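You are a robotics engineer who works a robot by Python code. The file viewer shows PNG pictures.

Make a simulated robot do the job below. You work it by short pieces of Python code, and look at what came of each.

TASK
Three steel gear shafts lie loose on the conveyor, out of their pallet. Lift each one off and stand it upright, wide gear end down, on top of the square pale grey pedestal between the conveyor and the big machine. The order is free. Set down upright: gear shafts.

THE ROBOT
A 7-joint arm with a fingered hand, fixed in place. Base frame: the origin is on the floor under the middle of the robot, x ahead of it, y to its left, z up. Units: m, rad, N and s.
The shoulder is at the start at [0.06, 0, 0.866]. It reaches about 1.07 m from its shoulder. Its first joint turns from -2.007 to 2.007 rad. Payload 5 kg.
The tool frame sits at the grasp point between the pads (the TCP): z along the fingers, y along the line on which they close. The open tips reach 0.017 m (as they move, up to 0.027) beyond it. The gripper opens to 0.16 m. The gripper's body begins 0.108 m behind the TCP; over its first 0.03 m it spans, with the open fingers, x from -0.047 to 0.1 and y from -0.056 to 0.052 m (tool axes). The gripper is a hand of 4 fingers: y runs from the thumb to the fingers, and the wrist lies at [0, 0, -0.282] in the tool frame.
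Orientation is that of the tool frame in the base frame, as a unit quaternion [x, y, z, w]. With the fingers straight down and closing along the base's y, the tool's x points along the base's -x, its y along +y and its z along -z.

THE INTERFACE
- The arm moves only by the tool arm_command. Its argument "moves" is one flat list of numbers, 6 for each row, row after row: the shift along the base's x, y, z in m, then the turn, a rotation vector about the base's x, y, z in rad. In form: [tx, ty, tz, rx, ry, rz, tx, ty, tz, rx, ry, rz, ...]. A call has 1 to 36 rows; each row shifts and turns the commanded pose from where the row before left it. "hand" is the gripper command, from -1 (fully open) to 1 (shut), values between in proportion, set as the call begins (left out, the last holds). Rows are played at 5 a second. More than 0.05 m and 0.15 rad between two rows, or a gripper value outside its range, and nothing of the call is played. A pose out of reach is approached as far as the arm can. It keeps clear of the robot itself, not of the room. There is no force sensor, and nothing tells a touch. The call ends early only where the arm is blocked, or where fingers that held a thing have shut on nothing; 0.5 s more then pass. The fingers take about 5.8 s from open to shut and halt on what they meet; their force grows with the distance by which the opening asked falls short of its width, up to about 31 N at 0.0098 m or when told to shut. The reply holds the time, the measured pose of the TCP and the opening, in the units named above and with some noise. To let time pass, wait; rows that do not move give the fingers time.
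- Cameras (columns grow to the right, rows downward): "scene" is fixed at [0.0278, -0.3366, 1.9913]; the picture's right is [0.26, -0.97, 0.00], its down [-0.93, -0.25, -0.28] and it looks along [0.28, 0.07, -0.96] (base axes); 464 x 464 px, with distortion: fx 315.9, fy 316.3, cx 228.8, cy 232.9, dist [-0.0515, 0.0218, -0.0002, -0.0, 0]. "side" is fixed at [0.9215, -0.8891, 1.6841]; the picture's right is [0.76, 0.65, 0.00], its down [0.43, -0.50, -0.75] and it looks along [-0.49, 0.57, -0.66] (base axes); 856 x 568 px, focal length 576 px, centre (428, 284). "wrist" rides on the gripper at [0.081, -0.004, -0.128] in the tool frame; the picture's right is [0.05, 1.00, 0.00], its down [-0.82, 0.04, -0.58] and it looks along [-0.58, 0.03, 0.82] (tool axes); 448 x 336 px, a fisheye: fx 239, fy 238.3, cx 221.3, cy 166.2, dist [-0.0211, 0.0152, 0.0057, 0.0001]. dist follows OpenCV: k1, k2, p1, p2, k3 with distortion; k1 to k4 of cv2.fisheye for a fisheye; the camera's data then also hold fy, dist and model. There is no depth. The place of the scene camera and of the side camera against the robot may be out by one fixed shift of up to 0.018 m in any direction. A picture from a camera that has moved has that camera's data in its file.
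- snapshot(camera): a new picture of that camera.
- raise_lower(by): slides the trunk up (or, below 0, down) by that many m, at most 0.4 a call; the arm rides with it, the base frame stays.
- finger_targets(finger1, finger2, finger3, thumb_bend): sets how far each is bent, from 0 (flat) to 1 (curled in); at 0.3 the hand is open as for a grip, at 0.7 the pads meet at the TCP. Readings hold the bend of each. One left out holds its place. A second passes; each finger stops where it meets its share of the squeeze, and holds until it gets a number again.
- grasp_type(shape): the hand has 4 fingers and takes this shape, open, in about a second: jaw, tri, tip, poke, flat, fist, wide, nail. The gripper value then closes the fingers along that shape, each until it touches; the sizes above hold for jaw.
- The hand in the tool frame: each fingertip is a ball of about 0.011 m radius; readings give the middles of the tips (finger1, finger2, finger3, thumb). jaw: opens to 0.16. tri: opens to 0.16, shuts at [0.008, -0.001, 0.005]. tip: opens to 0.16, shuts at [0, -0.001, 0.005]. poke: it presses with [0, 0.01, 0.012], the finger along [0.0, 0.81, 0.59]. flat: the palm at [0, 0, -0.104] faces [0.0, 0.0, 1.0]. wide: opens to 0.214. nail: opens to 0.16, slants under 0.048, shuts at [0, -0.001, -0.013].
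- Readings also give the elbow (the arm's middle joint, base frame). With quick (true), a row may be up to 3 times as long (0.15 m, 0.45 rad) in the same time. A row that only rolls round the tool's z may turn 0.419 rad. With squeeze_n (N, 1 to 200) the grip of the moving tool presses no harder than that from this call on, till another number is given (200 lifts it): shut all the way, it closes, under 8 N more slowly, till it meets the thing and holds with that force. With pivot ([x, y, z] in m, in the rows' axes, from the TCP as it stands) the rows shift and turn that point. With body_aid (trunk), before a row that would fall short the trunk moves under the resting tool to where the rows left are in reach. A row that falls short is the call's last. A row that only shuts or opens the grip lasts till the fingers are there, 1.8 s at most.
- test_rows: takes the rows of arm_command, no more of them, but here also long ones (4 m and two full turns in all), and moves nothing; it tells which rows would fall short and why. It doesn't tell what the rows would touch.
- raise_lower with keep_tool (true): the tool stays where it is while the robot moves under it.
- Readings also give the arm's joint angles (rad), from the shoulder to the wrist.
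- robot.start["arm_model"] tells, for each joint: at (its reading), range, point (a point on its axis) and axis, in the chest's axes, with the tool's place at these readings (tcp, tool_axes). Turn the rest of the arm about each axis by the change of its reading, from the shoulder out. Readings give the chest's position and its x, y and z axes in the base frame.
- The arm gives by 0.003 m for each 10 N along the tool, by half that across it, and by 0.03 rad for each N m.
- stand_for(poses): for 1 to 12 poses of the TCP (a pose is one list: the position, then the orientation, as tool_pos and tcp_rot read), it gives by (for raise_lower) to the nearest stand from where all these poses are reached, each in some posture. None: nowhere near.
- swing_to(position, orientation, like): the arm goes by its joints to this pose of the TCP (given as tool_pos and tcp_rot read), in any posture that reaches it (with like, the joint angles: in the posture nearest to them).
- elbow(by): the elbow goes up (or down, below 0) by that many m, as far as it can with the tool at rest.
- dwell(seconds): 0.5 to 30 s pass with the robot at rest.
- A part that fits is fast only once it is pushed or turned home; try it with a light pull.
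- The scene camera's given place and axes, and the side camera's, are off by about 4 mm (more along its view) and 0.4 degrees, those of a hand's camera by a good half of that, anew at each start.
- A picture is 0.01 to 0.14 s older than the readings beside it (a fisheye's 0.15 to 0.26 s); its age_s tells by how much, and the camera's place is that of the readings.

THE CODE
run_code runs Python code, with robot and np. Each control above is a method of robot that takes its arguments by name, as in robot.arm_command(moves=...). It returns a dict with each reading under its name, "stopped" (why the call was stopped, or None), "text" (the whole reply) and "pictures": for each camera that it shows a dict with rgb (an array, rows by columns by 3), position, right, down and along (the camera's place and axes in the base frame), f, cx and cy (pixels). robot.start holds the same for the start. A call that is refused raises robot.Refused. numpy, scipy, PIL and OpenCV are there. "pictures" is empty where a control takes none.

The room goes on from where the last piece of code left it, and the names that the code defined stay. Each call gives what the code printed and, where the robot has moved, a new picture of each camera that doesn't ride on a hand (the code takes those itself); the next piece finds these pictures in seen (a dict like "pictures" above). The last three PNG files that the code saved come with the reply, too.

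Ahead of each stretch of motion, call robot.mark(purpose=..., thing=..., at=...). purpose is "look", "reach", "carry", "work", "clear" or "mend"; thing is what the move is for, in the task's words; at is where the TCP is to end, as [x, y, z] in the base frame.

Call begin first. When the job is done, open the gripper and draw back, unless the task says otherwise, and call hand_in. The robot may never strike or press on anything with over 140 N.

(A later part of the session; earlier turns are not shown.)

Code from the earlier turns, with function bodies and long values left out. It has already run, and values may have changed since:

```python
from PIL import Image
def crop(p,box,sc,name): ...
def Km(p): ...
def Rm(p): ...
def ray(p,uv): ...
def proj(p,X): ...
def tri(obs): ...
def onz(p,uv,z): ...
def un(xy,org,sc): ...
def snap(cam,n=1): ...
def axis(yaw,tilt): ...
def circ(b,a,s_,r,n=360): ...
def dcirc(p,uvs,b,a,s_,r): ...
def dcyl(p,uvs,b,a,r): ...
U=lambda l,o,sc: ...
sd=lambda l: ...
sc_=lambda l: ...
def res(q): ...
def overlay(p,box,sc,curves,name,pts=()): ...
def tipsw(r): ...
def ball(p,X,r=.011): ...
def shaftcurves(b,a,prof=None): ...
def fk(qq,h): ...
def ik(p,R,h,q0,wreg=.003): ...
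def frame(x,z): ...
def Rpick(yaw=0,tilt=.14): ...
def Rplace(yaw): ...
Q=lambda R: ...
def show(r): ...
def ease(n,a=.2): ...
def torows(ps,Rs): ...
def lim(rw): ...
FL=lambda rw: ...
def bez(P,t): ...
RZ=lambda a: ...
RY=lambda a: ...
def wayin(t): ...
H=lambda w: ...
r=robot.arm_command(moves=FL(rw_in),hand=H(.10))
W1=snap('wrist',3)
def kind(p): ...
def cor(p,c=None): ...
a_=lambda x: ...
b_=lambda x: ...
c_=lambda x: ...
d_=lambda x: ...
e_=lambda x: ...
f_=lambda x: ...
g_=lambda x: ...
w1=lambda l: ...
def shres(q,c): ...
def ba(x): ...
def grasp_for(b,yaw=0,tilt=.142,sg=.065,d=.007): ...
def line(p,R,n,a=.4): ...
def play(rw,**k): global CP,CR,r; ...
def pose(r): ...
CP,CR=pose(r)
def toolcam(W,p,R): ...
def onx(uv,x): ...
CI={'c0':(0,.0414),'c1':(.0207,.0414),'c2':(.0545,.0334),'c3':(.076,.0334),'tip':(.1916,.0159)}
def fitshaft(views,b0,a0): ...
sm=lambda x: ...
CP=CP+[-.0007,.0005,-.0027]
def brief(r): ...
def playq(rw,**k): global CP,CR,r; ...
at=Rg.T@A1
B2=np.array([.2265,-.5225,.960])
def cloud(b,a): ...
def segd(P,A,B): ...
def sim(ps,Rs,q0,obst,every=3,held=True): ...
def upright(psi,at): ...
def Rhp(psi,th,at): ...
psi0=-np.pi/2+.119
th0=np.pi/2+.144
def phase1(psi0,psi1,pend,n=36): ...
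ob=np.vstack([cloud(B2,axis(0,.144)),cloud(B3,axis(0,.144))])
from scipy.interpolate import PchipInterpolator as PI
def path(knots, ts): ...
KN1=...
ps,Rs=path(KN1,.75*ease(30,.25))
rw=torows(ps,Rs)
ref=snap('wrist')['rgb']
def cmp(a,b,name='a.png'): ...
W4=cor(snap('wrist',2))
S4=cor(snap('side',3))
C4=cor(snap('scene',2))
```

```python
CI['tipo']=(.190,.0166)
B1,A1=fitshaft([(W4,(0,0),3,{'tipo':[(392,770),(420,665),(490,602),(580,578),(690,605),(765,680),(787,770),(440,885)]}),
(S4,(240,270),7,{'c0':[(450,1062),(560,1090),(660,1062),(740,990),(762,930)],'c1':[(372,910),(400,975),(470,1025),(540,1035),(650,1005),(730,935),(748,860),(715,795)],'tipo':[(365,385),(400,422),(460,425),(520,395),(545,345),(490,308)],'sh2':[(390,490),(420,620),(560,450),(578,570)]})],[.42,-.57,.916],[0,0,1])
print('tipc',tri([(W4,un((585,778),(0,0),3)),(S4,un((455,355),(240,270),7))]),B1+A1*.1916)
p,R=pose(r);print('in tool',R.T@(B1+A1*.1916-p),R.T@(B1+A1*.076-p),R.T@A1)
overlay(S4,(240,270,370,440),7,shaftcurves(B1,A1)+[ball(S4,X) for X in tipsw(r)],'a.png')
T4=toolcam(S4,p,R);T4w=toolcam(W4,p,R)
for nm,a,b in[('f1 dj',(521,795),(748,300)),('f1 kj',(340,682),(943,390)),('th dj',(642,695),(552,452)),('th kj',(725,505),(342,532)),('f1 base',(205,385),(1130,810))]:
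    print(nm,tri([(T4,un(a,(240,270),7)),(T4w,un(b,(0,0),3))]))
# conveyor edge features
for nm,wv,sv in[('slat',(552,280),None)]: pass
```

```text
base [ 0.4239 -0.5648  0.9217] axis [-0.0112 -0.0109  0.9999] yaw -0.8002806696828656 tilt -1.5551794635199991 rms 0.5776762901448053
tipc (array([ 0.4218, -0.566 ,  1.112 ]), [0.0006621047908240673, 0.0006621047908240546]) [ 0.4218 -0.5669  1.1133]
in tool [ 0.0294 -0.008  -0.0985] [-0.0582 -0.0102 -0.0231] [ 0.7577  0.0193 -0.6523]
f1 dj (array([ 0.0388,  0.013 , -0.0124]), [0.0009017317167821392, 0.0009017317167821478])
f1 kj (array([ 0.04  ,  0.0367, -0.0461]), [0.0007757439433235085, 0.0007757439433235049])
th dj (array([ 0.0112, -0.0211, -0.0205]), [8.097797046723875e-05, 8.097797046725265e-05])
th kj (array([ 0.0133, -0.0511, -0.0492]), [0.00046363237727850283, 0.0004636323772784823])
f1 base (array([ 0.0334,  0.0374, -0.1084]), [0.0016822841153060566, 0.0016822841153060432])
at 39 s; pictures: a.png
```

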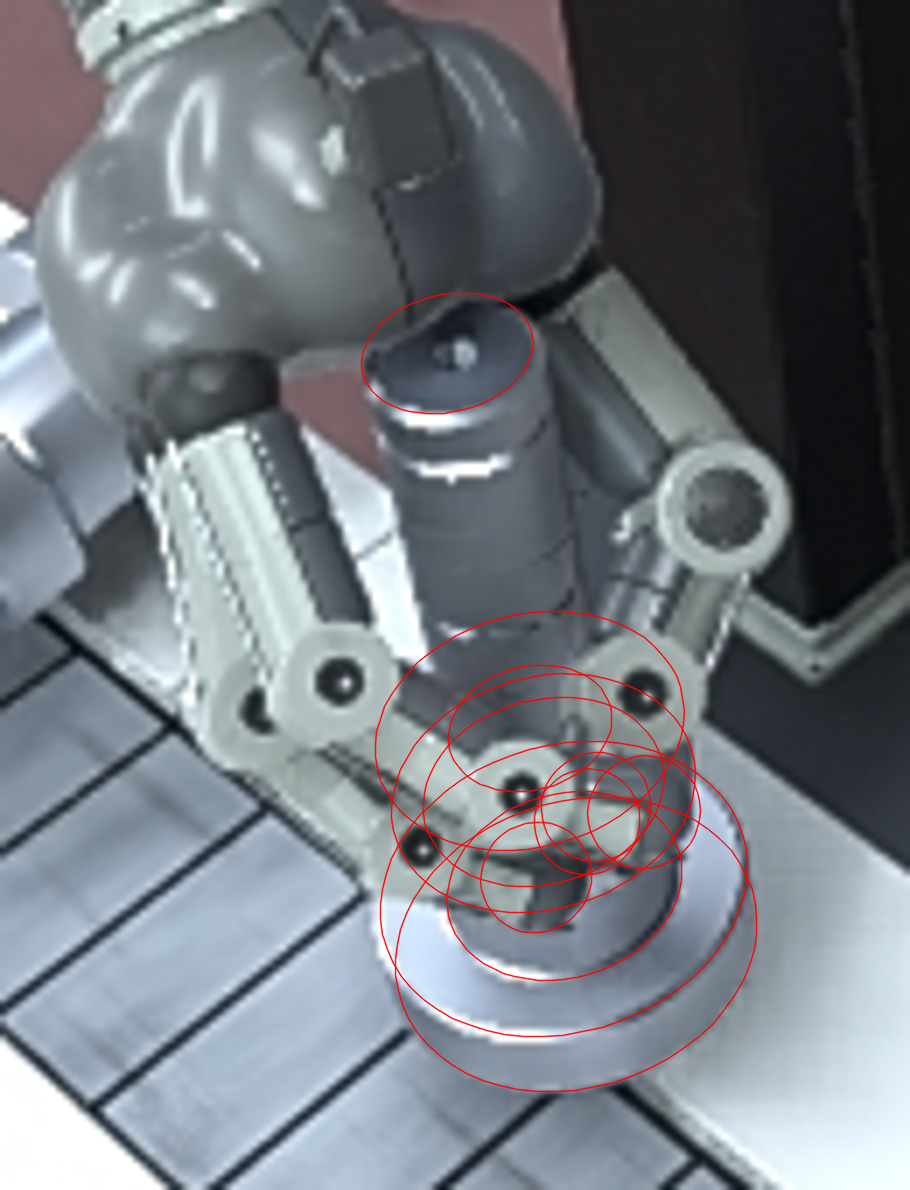

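```python
def Rside(psi,beta): return RZ(psi)@frame([0,0,1],[np.cos(beta),0,-np.sin(beta)])
def side_pose(c,psi,beta,f,l,z): return np.r_[np.array(c[:2])+RZ(psi)[:2,:2]@[f,l],z],Rside(psi,beta)
FB=np.array([[.3,.09,.006,.085,-.017,.068,-.055],[.45,.06,.006,.067,-.017,.069,-.056],[.56,.0383,.006,.051,-.015,.061,-.052],[.66,.018,.006,.036,-.013,.05,-.048],[.77,-.0085,0,.013,-.012,.037,-.046]])
TB=np.array([[.3,.0916,.004,.083,-.02,.066,-.056],[.45,.0627,.004,.063,-.021,.0705,-.0605],[.54,.043,.004,.049,-.02,.066,-.057],[.66,.0124,-.002,.03,-.018,.053,-.052],[.69,.0057,-.003,.021,-.02,.051,-.049]])
def handpts(bends):
    out=[]
    for x,b,T,sg in zip((.03,0,-.03,0),bends,(FB,FB,FB,TB),(1,1,1,-1)):
        v=[np.interp(b,T[:,0],T[:,i]) for i in range(1,7)]
        J=np.array([[x,sg*v[0],v[1],.011],[x,sg*v[2],v[3],.012],[x,sg*v[4],v[5],.014],[x,sg*.037,-.108,.014]])
        out.append(np.vstack([np.linspace(J[i],J[i+1],6) for i in range(3)]))
    out.append(np.array([[x,y,-.106,.002] for x in np.linspace(-.05,.05,15) for y in np.linspace(-.05,.05,11)]+[[-.063,y,z,.002] for y in(-.015,.015) for z in(-.115,-.155)]))
    return out
SEG=[(0,.0207,.0414),(.0207,.0545,.0265),(.0545,.076,.0334),(.076,.1916,.0175)]
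def sdist(P,b,a):
    s_=(P-b)@a;rho=np.linalg.norm(P-b-np.outer(s_,a),axis=1);D=[]
    for s0,s1,r_ in SEG:
        dx=rho-r_;dz=np.maximum(s0-s_,s_-s1);D.append(np.minimum(np.maximum(dx,dz),0)+np.hypot(np.maximum(dx,0),np.maximum(dz,0)))
    return np.min(D,0)
def clear(p,R,bends,b,a): return np.array([(sdist(p+h[:,:3]@R.T,b,a)-h[:,3]).min() for h in handpts(bends)])
def lowest(p,R,bends): return np.array([((p+h[:,:3]@R.T)[:,2]-h[:,3]).min() for h in handpts(bends)])
UP=np.array([0,0,1.]);c1=np.array([.4225,-.5655,.919])
print(clear(p,R,r['bend'],c1,UP))
be0=.55+np.arcsin(-at[2]);BS=np.radians(16)
K=np.array([[0,-.3,be0,.0565,-.008,1.029],[3,-.3,be0-.01,.055,-.008,1.031],[8,-.42,.58,.043,-.005,1.031],[14,-.7,.4,.02,-.001,1.02],[20,-.93,.29,.003,0,.99],[27,-.97,BS,-.001,-.001,.9625],[28,-.97,BS,-.001,-.001,.9625]])
V=PI(K[:,0],K[:,1:])(np.arange(28));ps,Rs=map(list,zip(*[side_pose(c1,*v) for v in V]));print(ps[0],CP)
for i in range(0,28,2):
    bd=np.maximum(np.array(r['bend'])-.069*.2*i,.44)
    print(i,clear(ps[i],Rs[i],bd,c1,UP),clear(ps[i],Rs[i],bd,B2,axis(0,.144)).min().round(3),lowest(ps[i],Rs[i],bd).min().round(4))
ps[0]=CP;Rs[0]=CR;rw=torows(ps,Rs);print(lim(rw),robot.test_rows(moves=FL(rw))['text'])
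sim(ps,Rs,r['joint angles'],ob,3)
```

```text
[ 0.0151  0.0191 -0.0012  0.0025 -0.0037]
[ 0.4741 -0.5898  1.029 ] [ 0.475 -0.59   1.016]
0 [ 0.0138  0.0173  0.0008  0.0039 -0.0038] 0.112 0.9952
2 [ 0.0146  0.0188  0.0017  0.0051 -0.0024] 0.112 0.9958
4 [ 0.0149  0.0204  0.0013  0.0074 -0.0002] 0.109 0.9949
6 [ 0.0151  0.0226 -0.0002  0.0127  0.0042] 0.098 0.9932
8 [ 0.0169  0.026  -0.0015  0.0165  0.0103] 0.086 0.9916
10 [ 0.0202  0.0285 -0.0041  0.0179  0.0175] 0.075 0.9893
12 [ 0.0229  0.0247 -0.0073  0.0208  0.0269] 0.067 0.9847
14 [ 0.0219  0.021  -0.0059  0.022   0.0387] 0.062 0.979
16 [ 0.0214  0.0176 -0.0026  0.0201  0.0496] 0.053 0.9706
18 [0.0224 0.017  0.0022 0.0202 0.0593] 0.049 0.9591
20 [0.0193 0.0182 0.0112 0.0198 0.0648] 0.049 0.9485
22 [0.0173 0.0182 0.0074 0.0197 0.0666] 0.049 0.9386
24 [0.0198 0.0189 0.0103 0.0194 0.0651] 0.047 0.9286
26 [0.0199 0.02   0.0106 0.0202 0.0641] 0.046 0.922
(27, np.float64(0.014), np.float64(0.0611)) every row is in reach
fingertips at the last pose, as now bent (base frame): [[0.433, -0.568, 0.991], [0.415, -0.576, 0.961], [0.423, -0.554, 0.933], [0.425, -0.56, 0.963]]
0 [ 0.475 -0.59   1.016] [ 1.14  0.64 -0.07  1.72  1.2   0.78 -0.64] dq 0.02 e 0.0000 low 0.946 hand 0.104 wrist 0.098 fore 0.133
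3 [ 0.473 -0.589  1.031] [ 1.14  0.61 -0.07  1.73  1.18  0.8  -0.63] dq 0.01 e 0.0000 low 0.961 hand 0.112 wrist 0.108 fore 0.145
6 [ 0.466 -0.589  1.031] [ 1.18  0.6  -0.04  1.8   1.36  0.78 -0.77] dq 0.09 e 0.0000 low 0.960 hand 0.099 wrist 0.094 fore 0.130
9 [ 0.456 -0.587  1.031] [ 1.19  0.58 -0.03  1.91  1.67  0.77 -1.02] dq 0.11 e 0.0000 low 0.959 hand 0.082 wrist 0.077 fore 0.114
12 [ 0.444 -0.583  1.025] [ 1.14  0.57 -0.06  2.05  2.05  0.86 -1.33] dq 0.13 e 0.0000 low 0.955 hand 0.065 wrist 0.062 fore 0.103
15 [ 0.434 -0.577  1.017] [ 1.05  0.59 -0.1   2.15  2.35  0.99 -1.57] dq 0.09 e 0.0000 low 0.947 hand 0.055 wrist 0.060 fore 0.106
18 [ 0.427 -0.571  1.001] [ 0.97  0.64 -0.12  2.21  2.59  1.16 -1.74] dq 0.07 e 0.0000 low 0.932 hand 0.051 wrist 0.066 fore 0.117
21 [ 0.424 -0.567  0.985] [ 0.93  0.69 -0.12  2.22  2.68  1.25 -1.81] dq 0.02 e 0.0000 low 0.917 hand 0.048 wrist 0.069 fore 0.123
24 [ 0.422 -0.566  0.97 ] [ 0.92  0.73 -0.12  2.22  2.71  1.3  -1.84] dq 0.02 e 0.0000 low 0.902 hand 0.044 wrist 0.068 fore 0.122
27 [ 0.421 -0.565  0.962] [ 0.91  0.75 -0.12  2.22  2.72  1.32 -1.85] dq 0.00 e 0.0000 low 0.894 hand 0.042 wrist 0.067 fore 0.122
maxdq 0.13234358840480076
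at 39 s; pictures: scene, side
```

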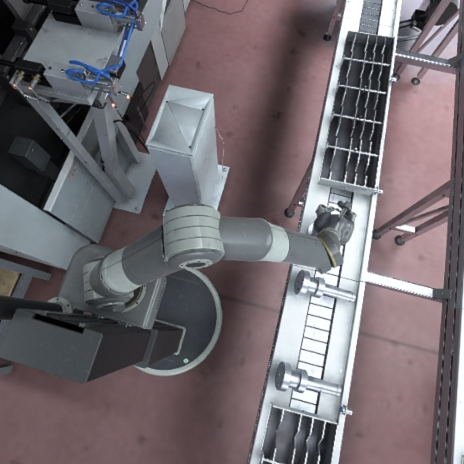

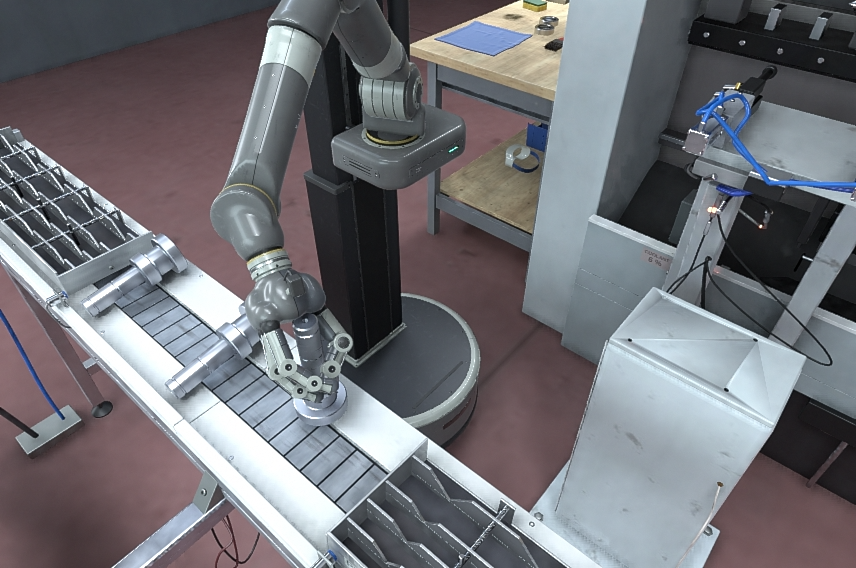

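```python
K=np.array([[0,-.3,be0,.0565,-.008,1.031],[3,-.3,be0-.02,.0555,-.008,1.034],[9,-.42,.56,.052,-.006,1.039],[15,-.65,.4,.038,-.004,1.036],[21,-.88,.3,.014,-.002,1.012],[26,-.96,.28,.002,-.001,.98],[31,-.97,BS,-.001,-.001,.964],[32,-.97,BS,-.001,-.001,.964]])
V=PI(K[:,0],K[:,1:])(np.arange(32));ps,Rs=map(list,zip(*[side_pose(c1,*v) for v in V]))
cl=np.array([clear(ps[i],Rs[i],np.maximum(np.array(r['bend'])-.069*.2*max(i-1,0),.44),c1,UP) for i in range(32)]);print(cl.min(1))
ps[0]=CP;Rs[0]=CR;rw=torows(ps,Rs);t=robot.test_rows(moves=FL(rw))['text'];print(lim(rw),t)
if cl[5:].min()>.002 and t.startswith('every'):
    robot.mark(purpose="mend",thing="first gear shaft",at=FL(ps[-1]))
    play(rw,hand=H(.102))
    robot.snapshot(camera='wrist');W5=cor(snap('wrist',2));S5=cor(snap('side',3))
    overlay(W5,(0,0,448,336),3,shaftcurves(c1,UP)+[ball(W5,X) for X in tipsw(r)],'a.png')
    crop(S5,(260,300,380,440),8,'b.png')
    overlay(S5,(260,300,380,440),8,shaftcurves(c1,UP)+[ball(S5,X) for X in tipsw(r)],'c.png')
```

```text
[-0.0018 -0.001  -0.0005 -0.0002  0.0003  0.0016  0.0035  0.0049  0.0059
  0.0077  0.0092  0.0103  0.0101  0.0098  0.0094  0.0092  0.0085  0.0073
  0.0066  0.0072  0.0084  0.01    0.012   0.0145  0.0182  0.0154  0.0127
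  0.0113  0.0107  0.0107  0.0107  0.0107]
(31, np.float64(0.0161), np.float64(0.0507)) every row is in reach
fingertips at the last pose, as now bent (base frame): [[0.433, -0.568, 0.993], [0.415, -0.576, 0.962], [0.423, -0.554, 0.935], [0.425, -0.56, 0.965]]
at 39 s; pictures: scene, side
```

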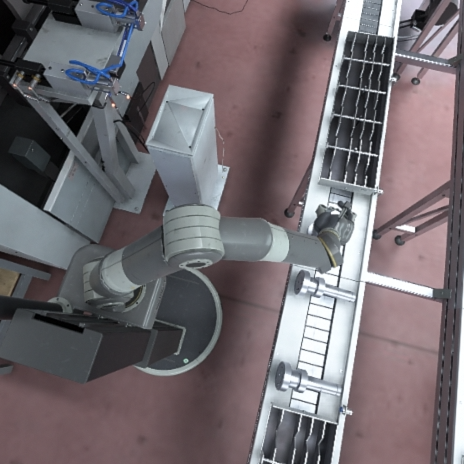

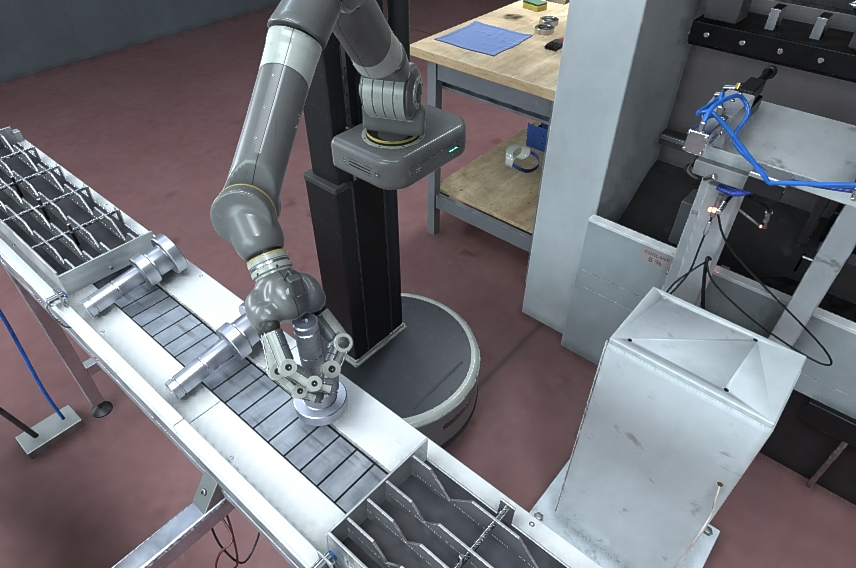

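```python
robot.mark(purpose="mend",thing="first gear shaft",at=FL(ps[-1]))
play(rw,hand=H(.102))
robot.snapshot(camera='wrist');W5=cor(snap('wrist',2));S5=cor(snap('side',3))
overlay(W5,(0,0,448,336),3,shaftcurves(c1,UP)+[ball(W5,X) for X in tipsw(r)],'a.png')
crop(S5,(260,300,380,440),8,'b.png')
overlay(S5,(260,300,380,440),8,shaftcurves(c1,UP)+[ball(S5,X) for X in tipsw(r)],'c.png')
```

```text
{'stopped': None, 'time': 46.5, 'tool_pos': [0.4219, -0.5652, 0.9644], 'tcp_rot': [0.707, -0.372, 0.532, 0.28], 'grip_width': 0.0984, 'bend': [0.45, 0.45, 0.45, 0.46], 'fingertips': [[0.0298, 0.0612, 0.006], [-0.0006, 0.0622, 0.0058], [-0.0302, 0.0606, 0.0071], [0.0006, -0.0631, 0.0037]], 'joint angles': [0.935, 0.752, -0.094, 2.215, 2.714, 1.316, -1.862], 'elbow': [0.231, -0.2346, 1.4203], "joints allow a turn about the tool's z of": [5.934, -2.793], 'trunk travel left (down, up)': [-0.774, 0.216], 'chest position': [-0.0001, -0.0004, 1.1651]}
cmd [ 0.4211 -0.5652  0.964 ] err [0.0008 0.     0.0004] [0.001  0.0008 0.0012]
at 47 s; pictures: scene, side, a.png, b.png, c.png
```

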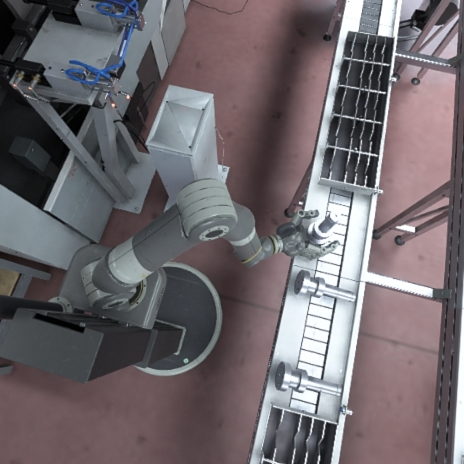

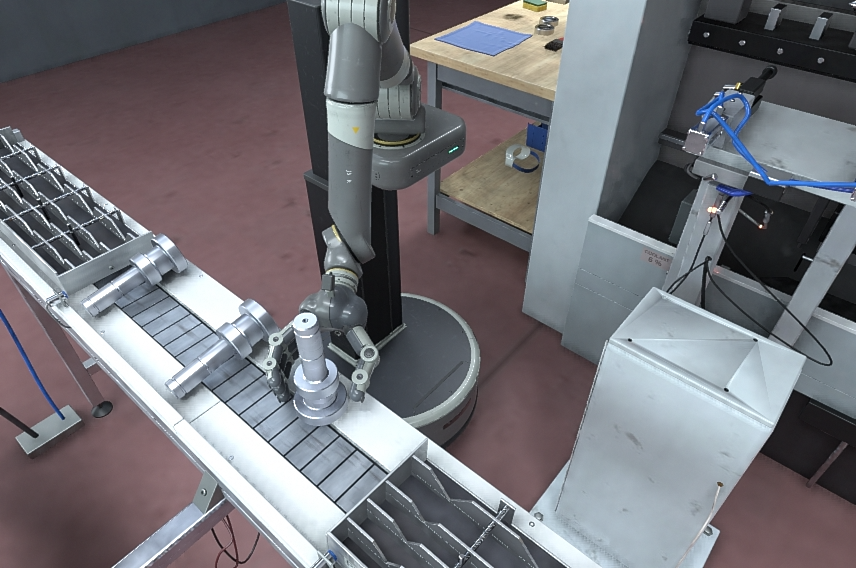

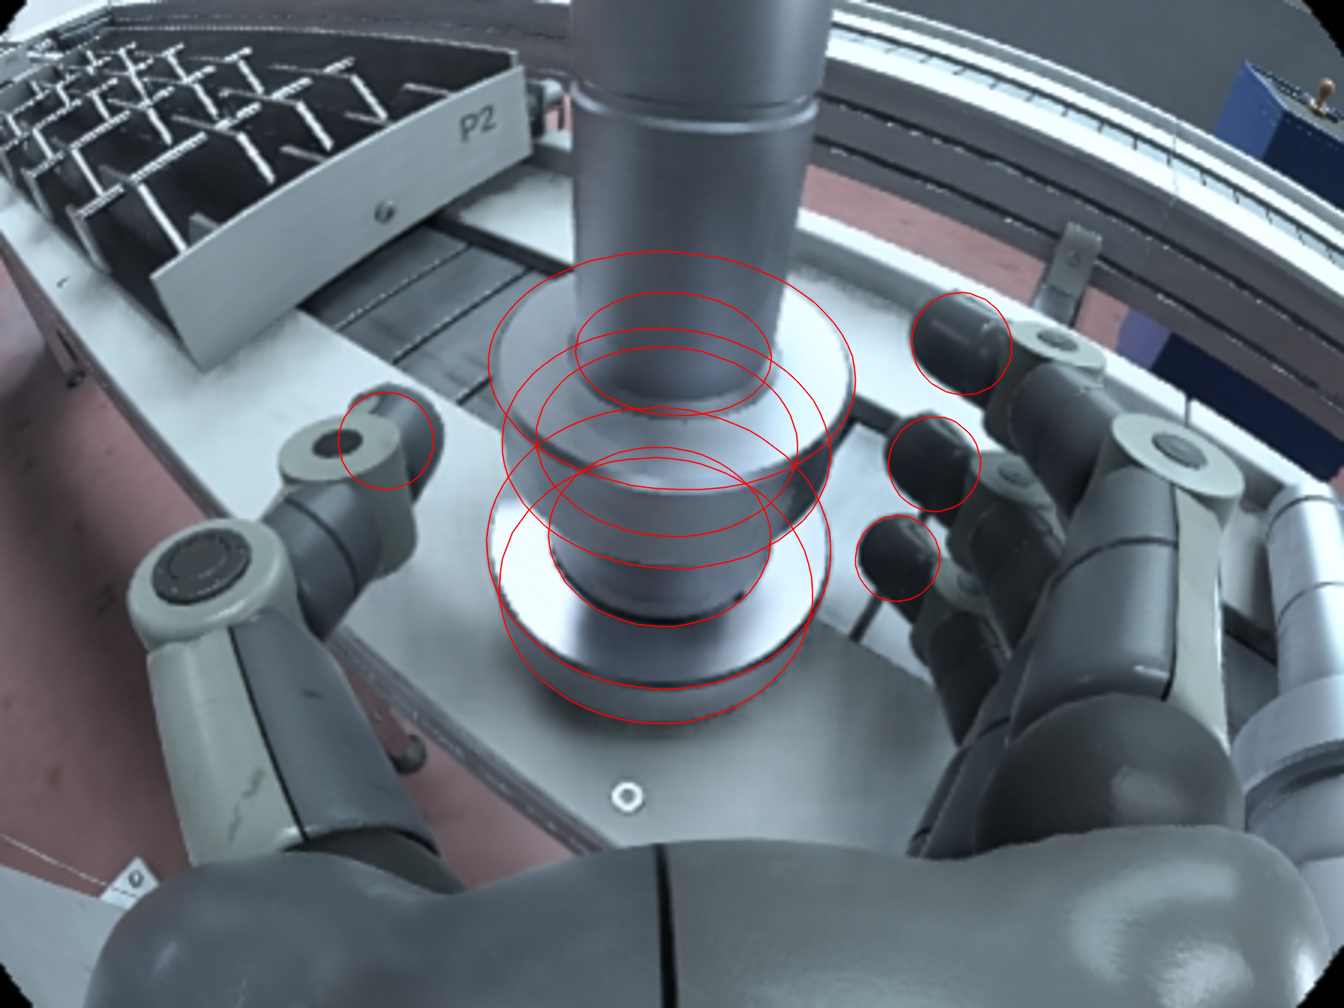

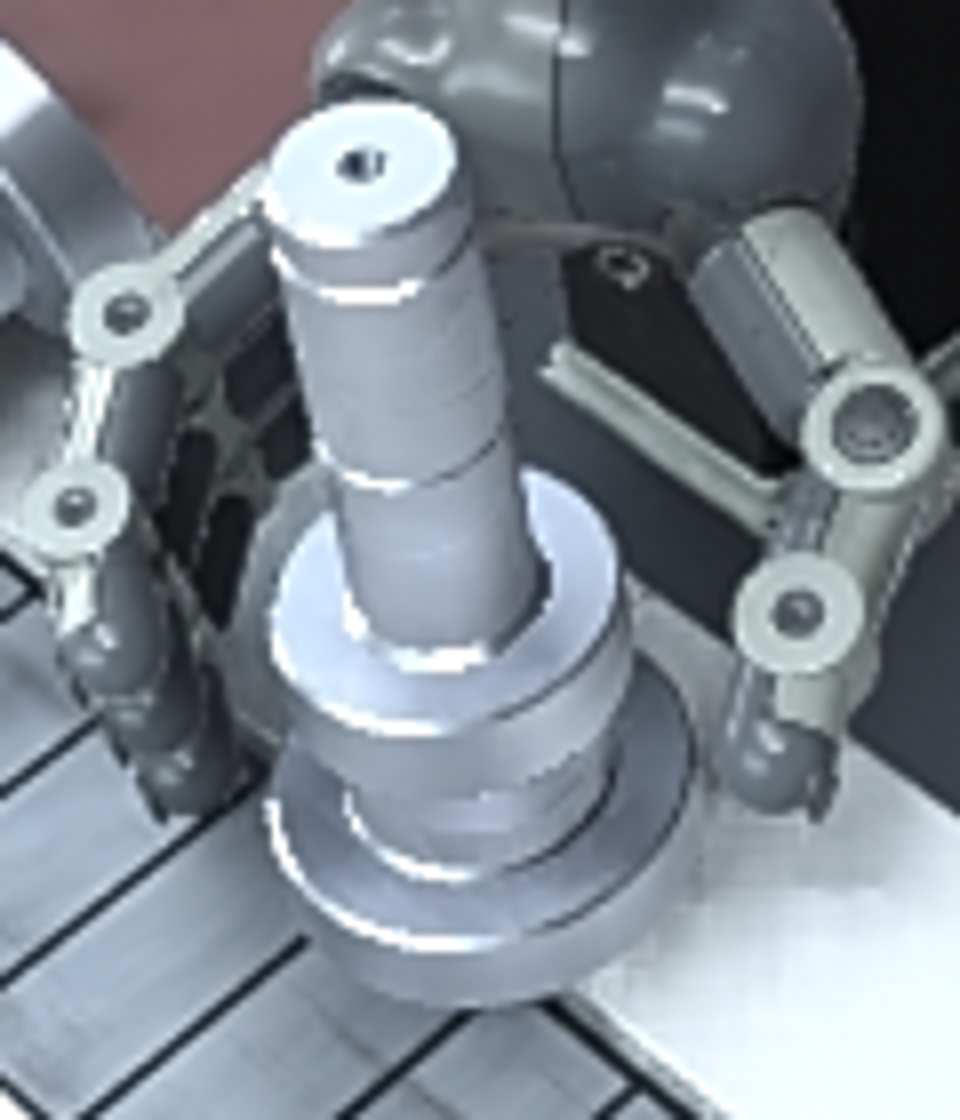

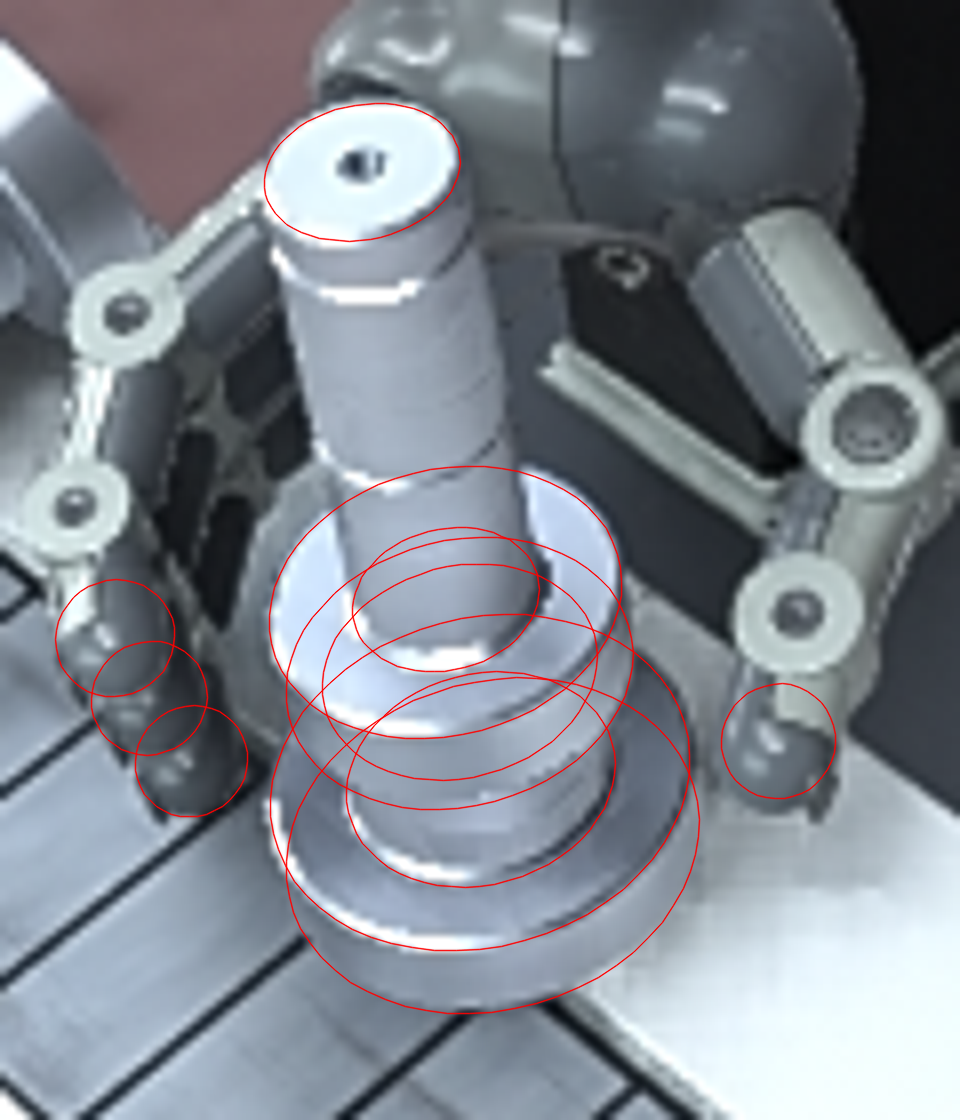

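```python
playq([[0,0,-.001,0,0,0]]*3+[[0]*6]*2,hand=1)
if r['bend'][1]<.55: playq(np.zeros((1,6)),hand=1)
robot.snapshot(camera='wrist');ref=snap('wrist')['rgb']
pg,Rg=pose(r);bt=Rg.T@(c1-pg);at=Rg.T@UP;print(bt,at)
Image.fromarray(ref).resize((1344,1008),Image.BICUBIC).save('a.png')
crop(snap('side',2),(260,300,380,440),8,'b.png')
```

```text
48.0 None err [ 0.0005 -0.0007 -0.0004] [0.001  0.0008 0.0012] y [ 0.0435  0.0437  0.0519 -0.0504] z [0.0061 0.0057 0.0063 0.0043] [0.53, 0.54, 0.49, 0.51]
48.9 None err [ 0.0005 -0.0006 -0.0004] [ 0.0017 -0.0013  0.0028] y [ 0.0395  0.0347  0.0519 -0.0399] z [0.0064 0.0074 0.0063 0.004 ] [0.55, 0.58, 0.49, 0.57]
[-0.0399 -0.0008  0.0117] [ 0.9611 -0.002  -0.2763]
at 49 s; pictures: scene, side, a.png, b.png
```

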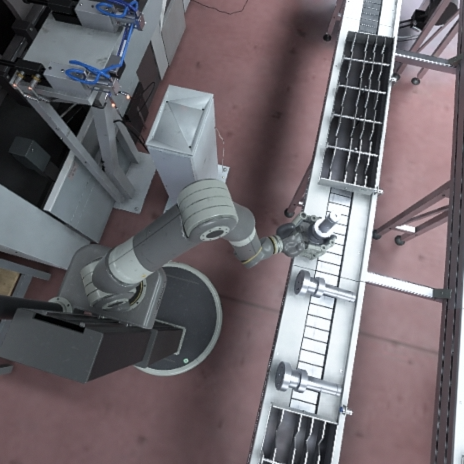

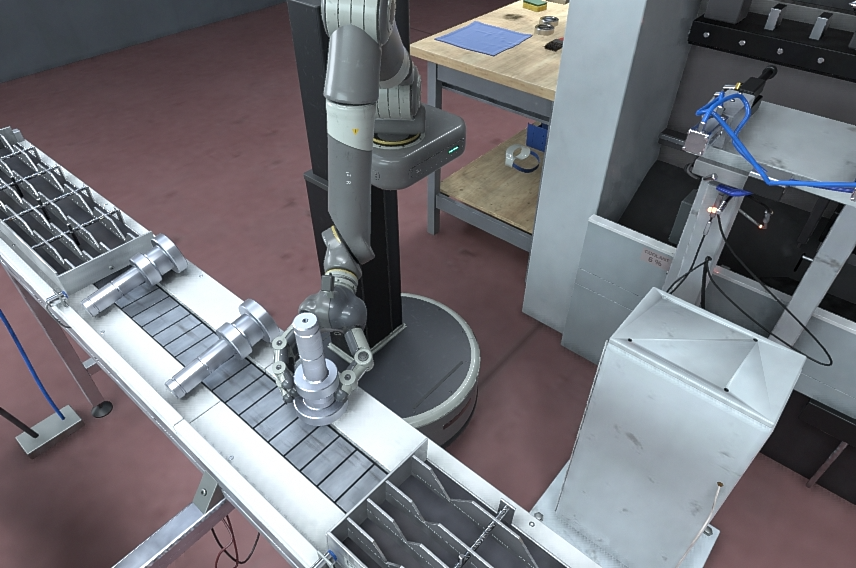

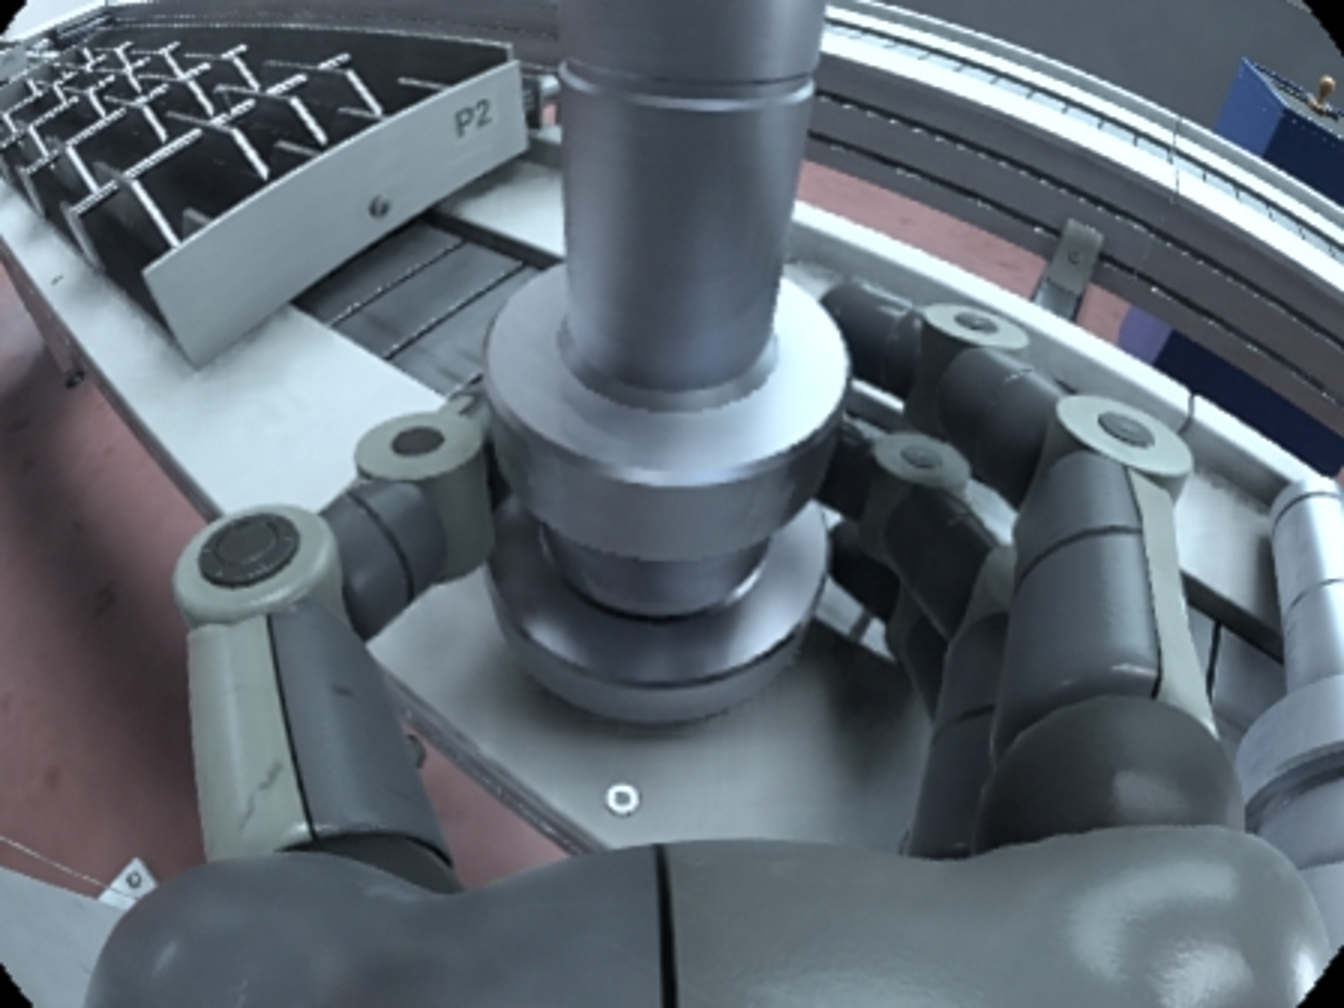

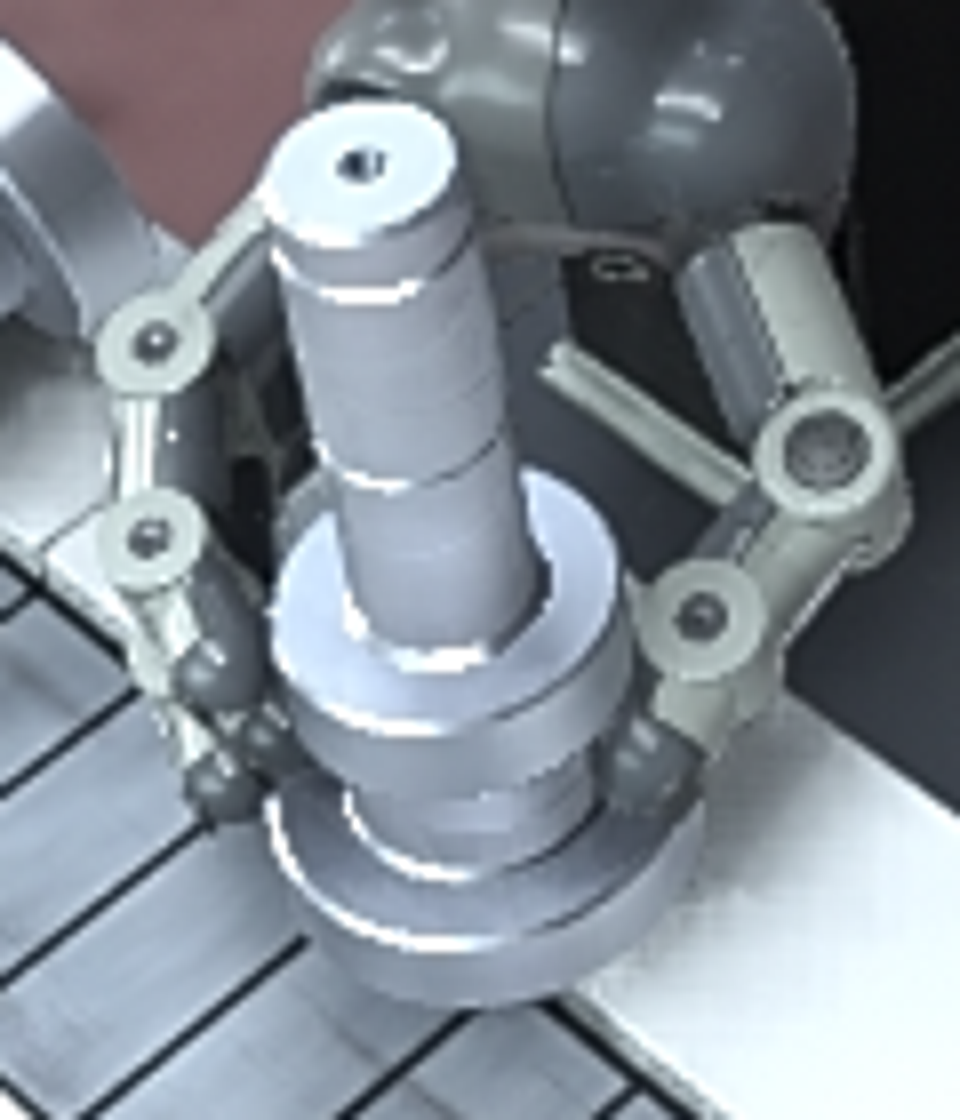

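```python
robot.mark(purpose="carry",thing="first gear shaft",at=[0.935,0.14,0.846])
playq([[0]*6]*2+[[0,0,z,0,0,0] for z in(.001,.002,.002,.002,.002,.003,.003,.003,.002)])
robot.snapshot(camera='wrist');W6=cor(snap('wrist',2));cmp(ref,W6['rgb'])
p,R=pose(r);S6=cor(snap('side',2))
overlay(S6,(260,290,380,430),8,shaftcurves(p+R@bt,R@at),'b.png')
```

```text
51.6 None err [-0.0002 -0.0006 -0.0033] [0.0016 0.0019 0.0019] y [ 0.0353  0.0317  0.0481 -0.0356] z [0.0066 0.006  0.0061 0.0043] [0.58, 0.59, 0.51, 0.58]
at 52 s; pictures: scene, side, a.png, b.png
```

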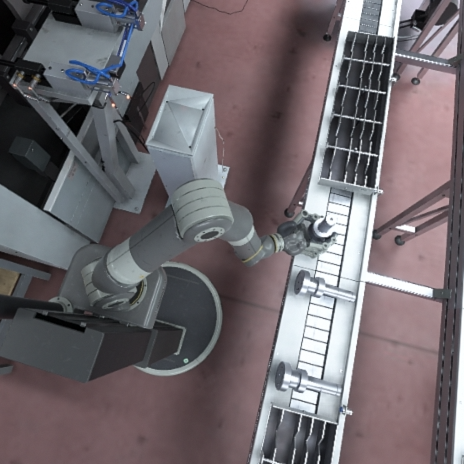

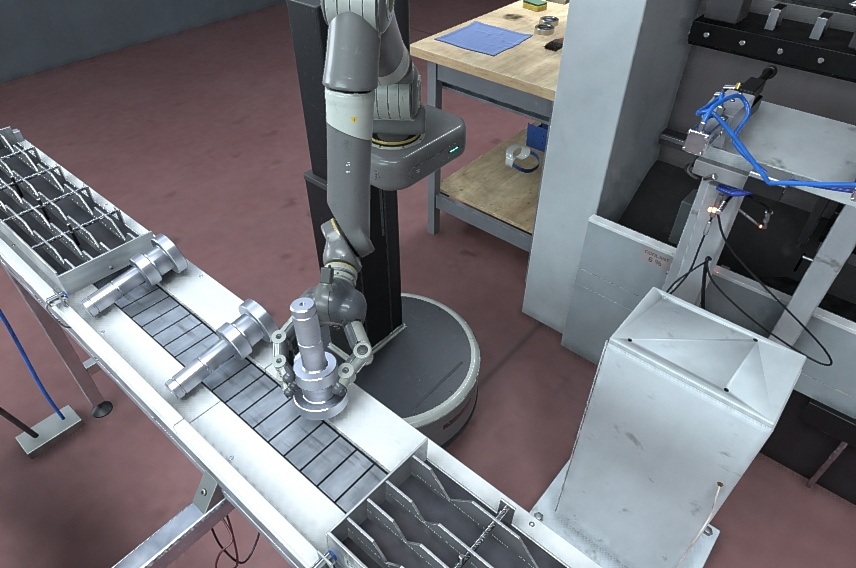

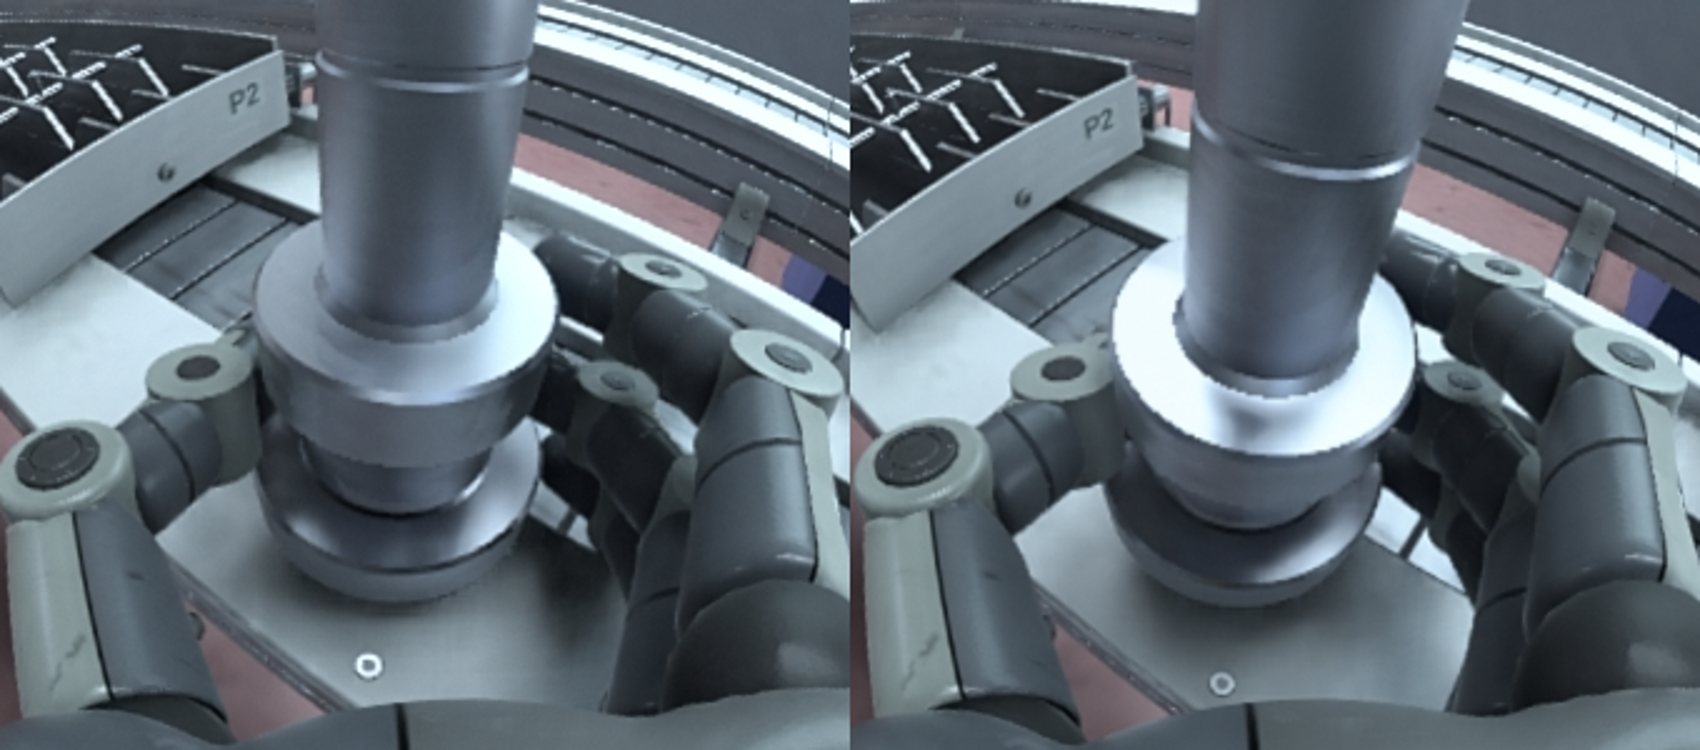

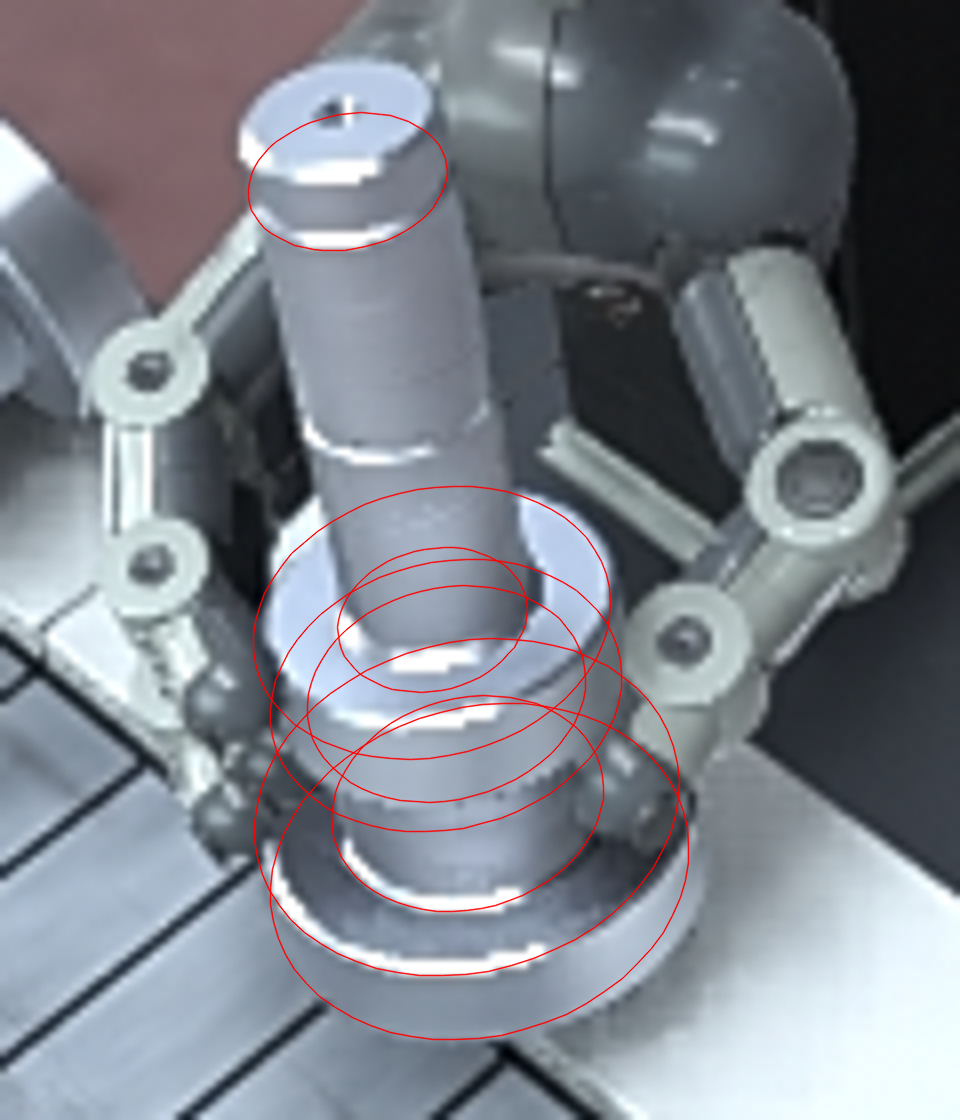

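```python
def fitW(W,d,b0,a0,extra=()): return fitshaft([(W,(60-850/2.5,0),2.5,d)]+list(extra),b0,a0)
b6,a6=fitW(W6,{'c3':[(1112,330),(1135,265),(1145,408),(1200,443),(1270,457),(1360,435),(1410,380),(1416,330),(1400,278)],'c2':[(1150,465),(1200,508),(1255,520),(1320,498)],'c1':[(1125,520),(1180,572),(1245,585),(1320,562),(1378,490)],'c0':[(1170,585),(1240,607),(1310,588)],'sh':[(1190,140),(1186,290),(1412,175),(1368,310)],'sh2':[(1199,20),(1460,20)]},p+R@bt,R@at,
 [(S6,(260,290),8,{'tipo':[(240,135),(280,75),(360,58),(430,95),(390,165),(310,182)],'c1':[(275,890),(340,950),(440,972),(560,950),(660,890),(694,815)],'c0':[(340,1012),(450,1040),(580,1015)]})])
print('tool',R.T@(b6-p),R.T@a6,'neck',R.T@(b6+a6*.043-p),'clear',clear(p,R,r['bend'],b6,a6),'low',cloud(b6,a6)[:,2].min())
r=robot.dwell(seconds=2.0);brief(r)
W7=cor(snap('wrist',2));cmp(W6['rgb'],W7['rgb'])
```

```text
base [ 0.425  -0.5662  0.9324] axis [-0.1175  0.0649  0.9909] yaw -2.0756504649722665 tilt -1.4361305205066084 rms 1.5827876947650499
tool [-0.0428 -0.0032  0.0151] [ 0.9185  0.0607 -0.3908] neck [-0.0033 -0.0006 -0.0017] clear [-0.0057 -0.0037 -0.002  -0.0049  0.0557] low 0.9268161910213061
53.6 None err [ 0.0005 -0.0016 -0.003 ] [-0.0008 -0.      0.0032] y [ 0.0353  0.0317  0.0481 -0.0356] z [0.0066 0.006  0.0061 0.0043] [0.58, 0.59, 0.51, 0.58]
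at 54 s; pictures: scene, side, a.png
```

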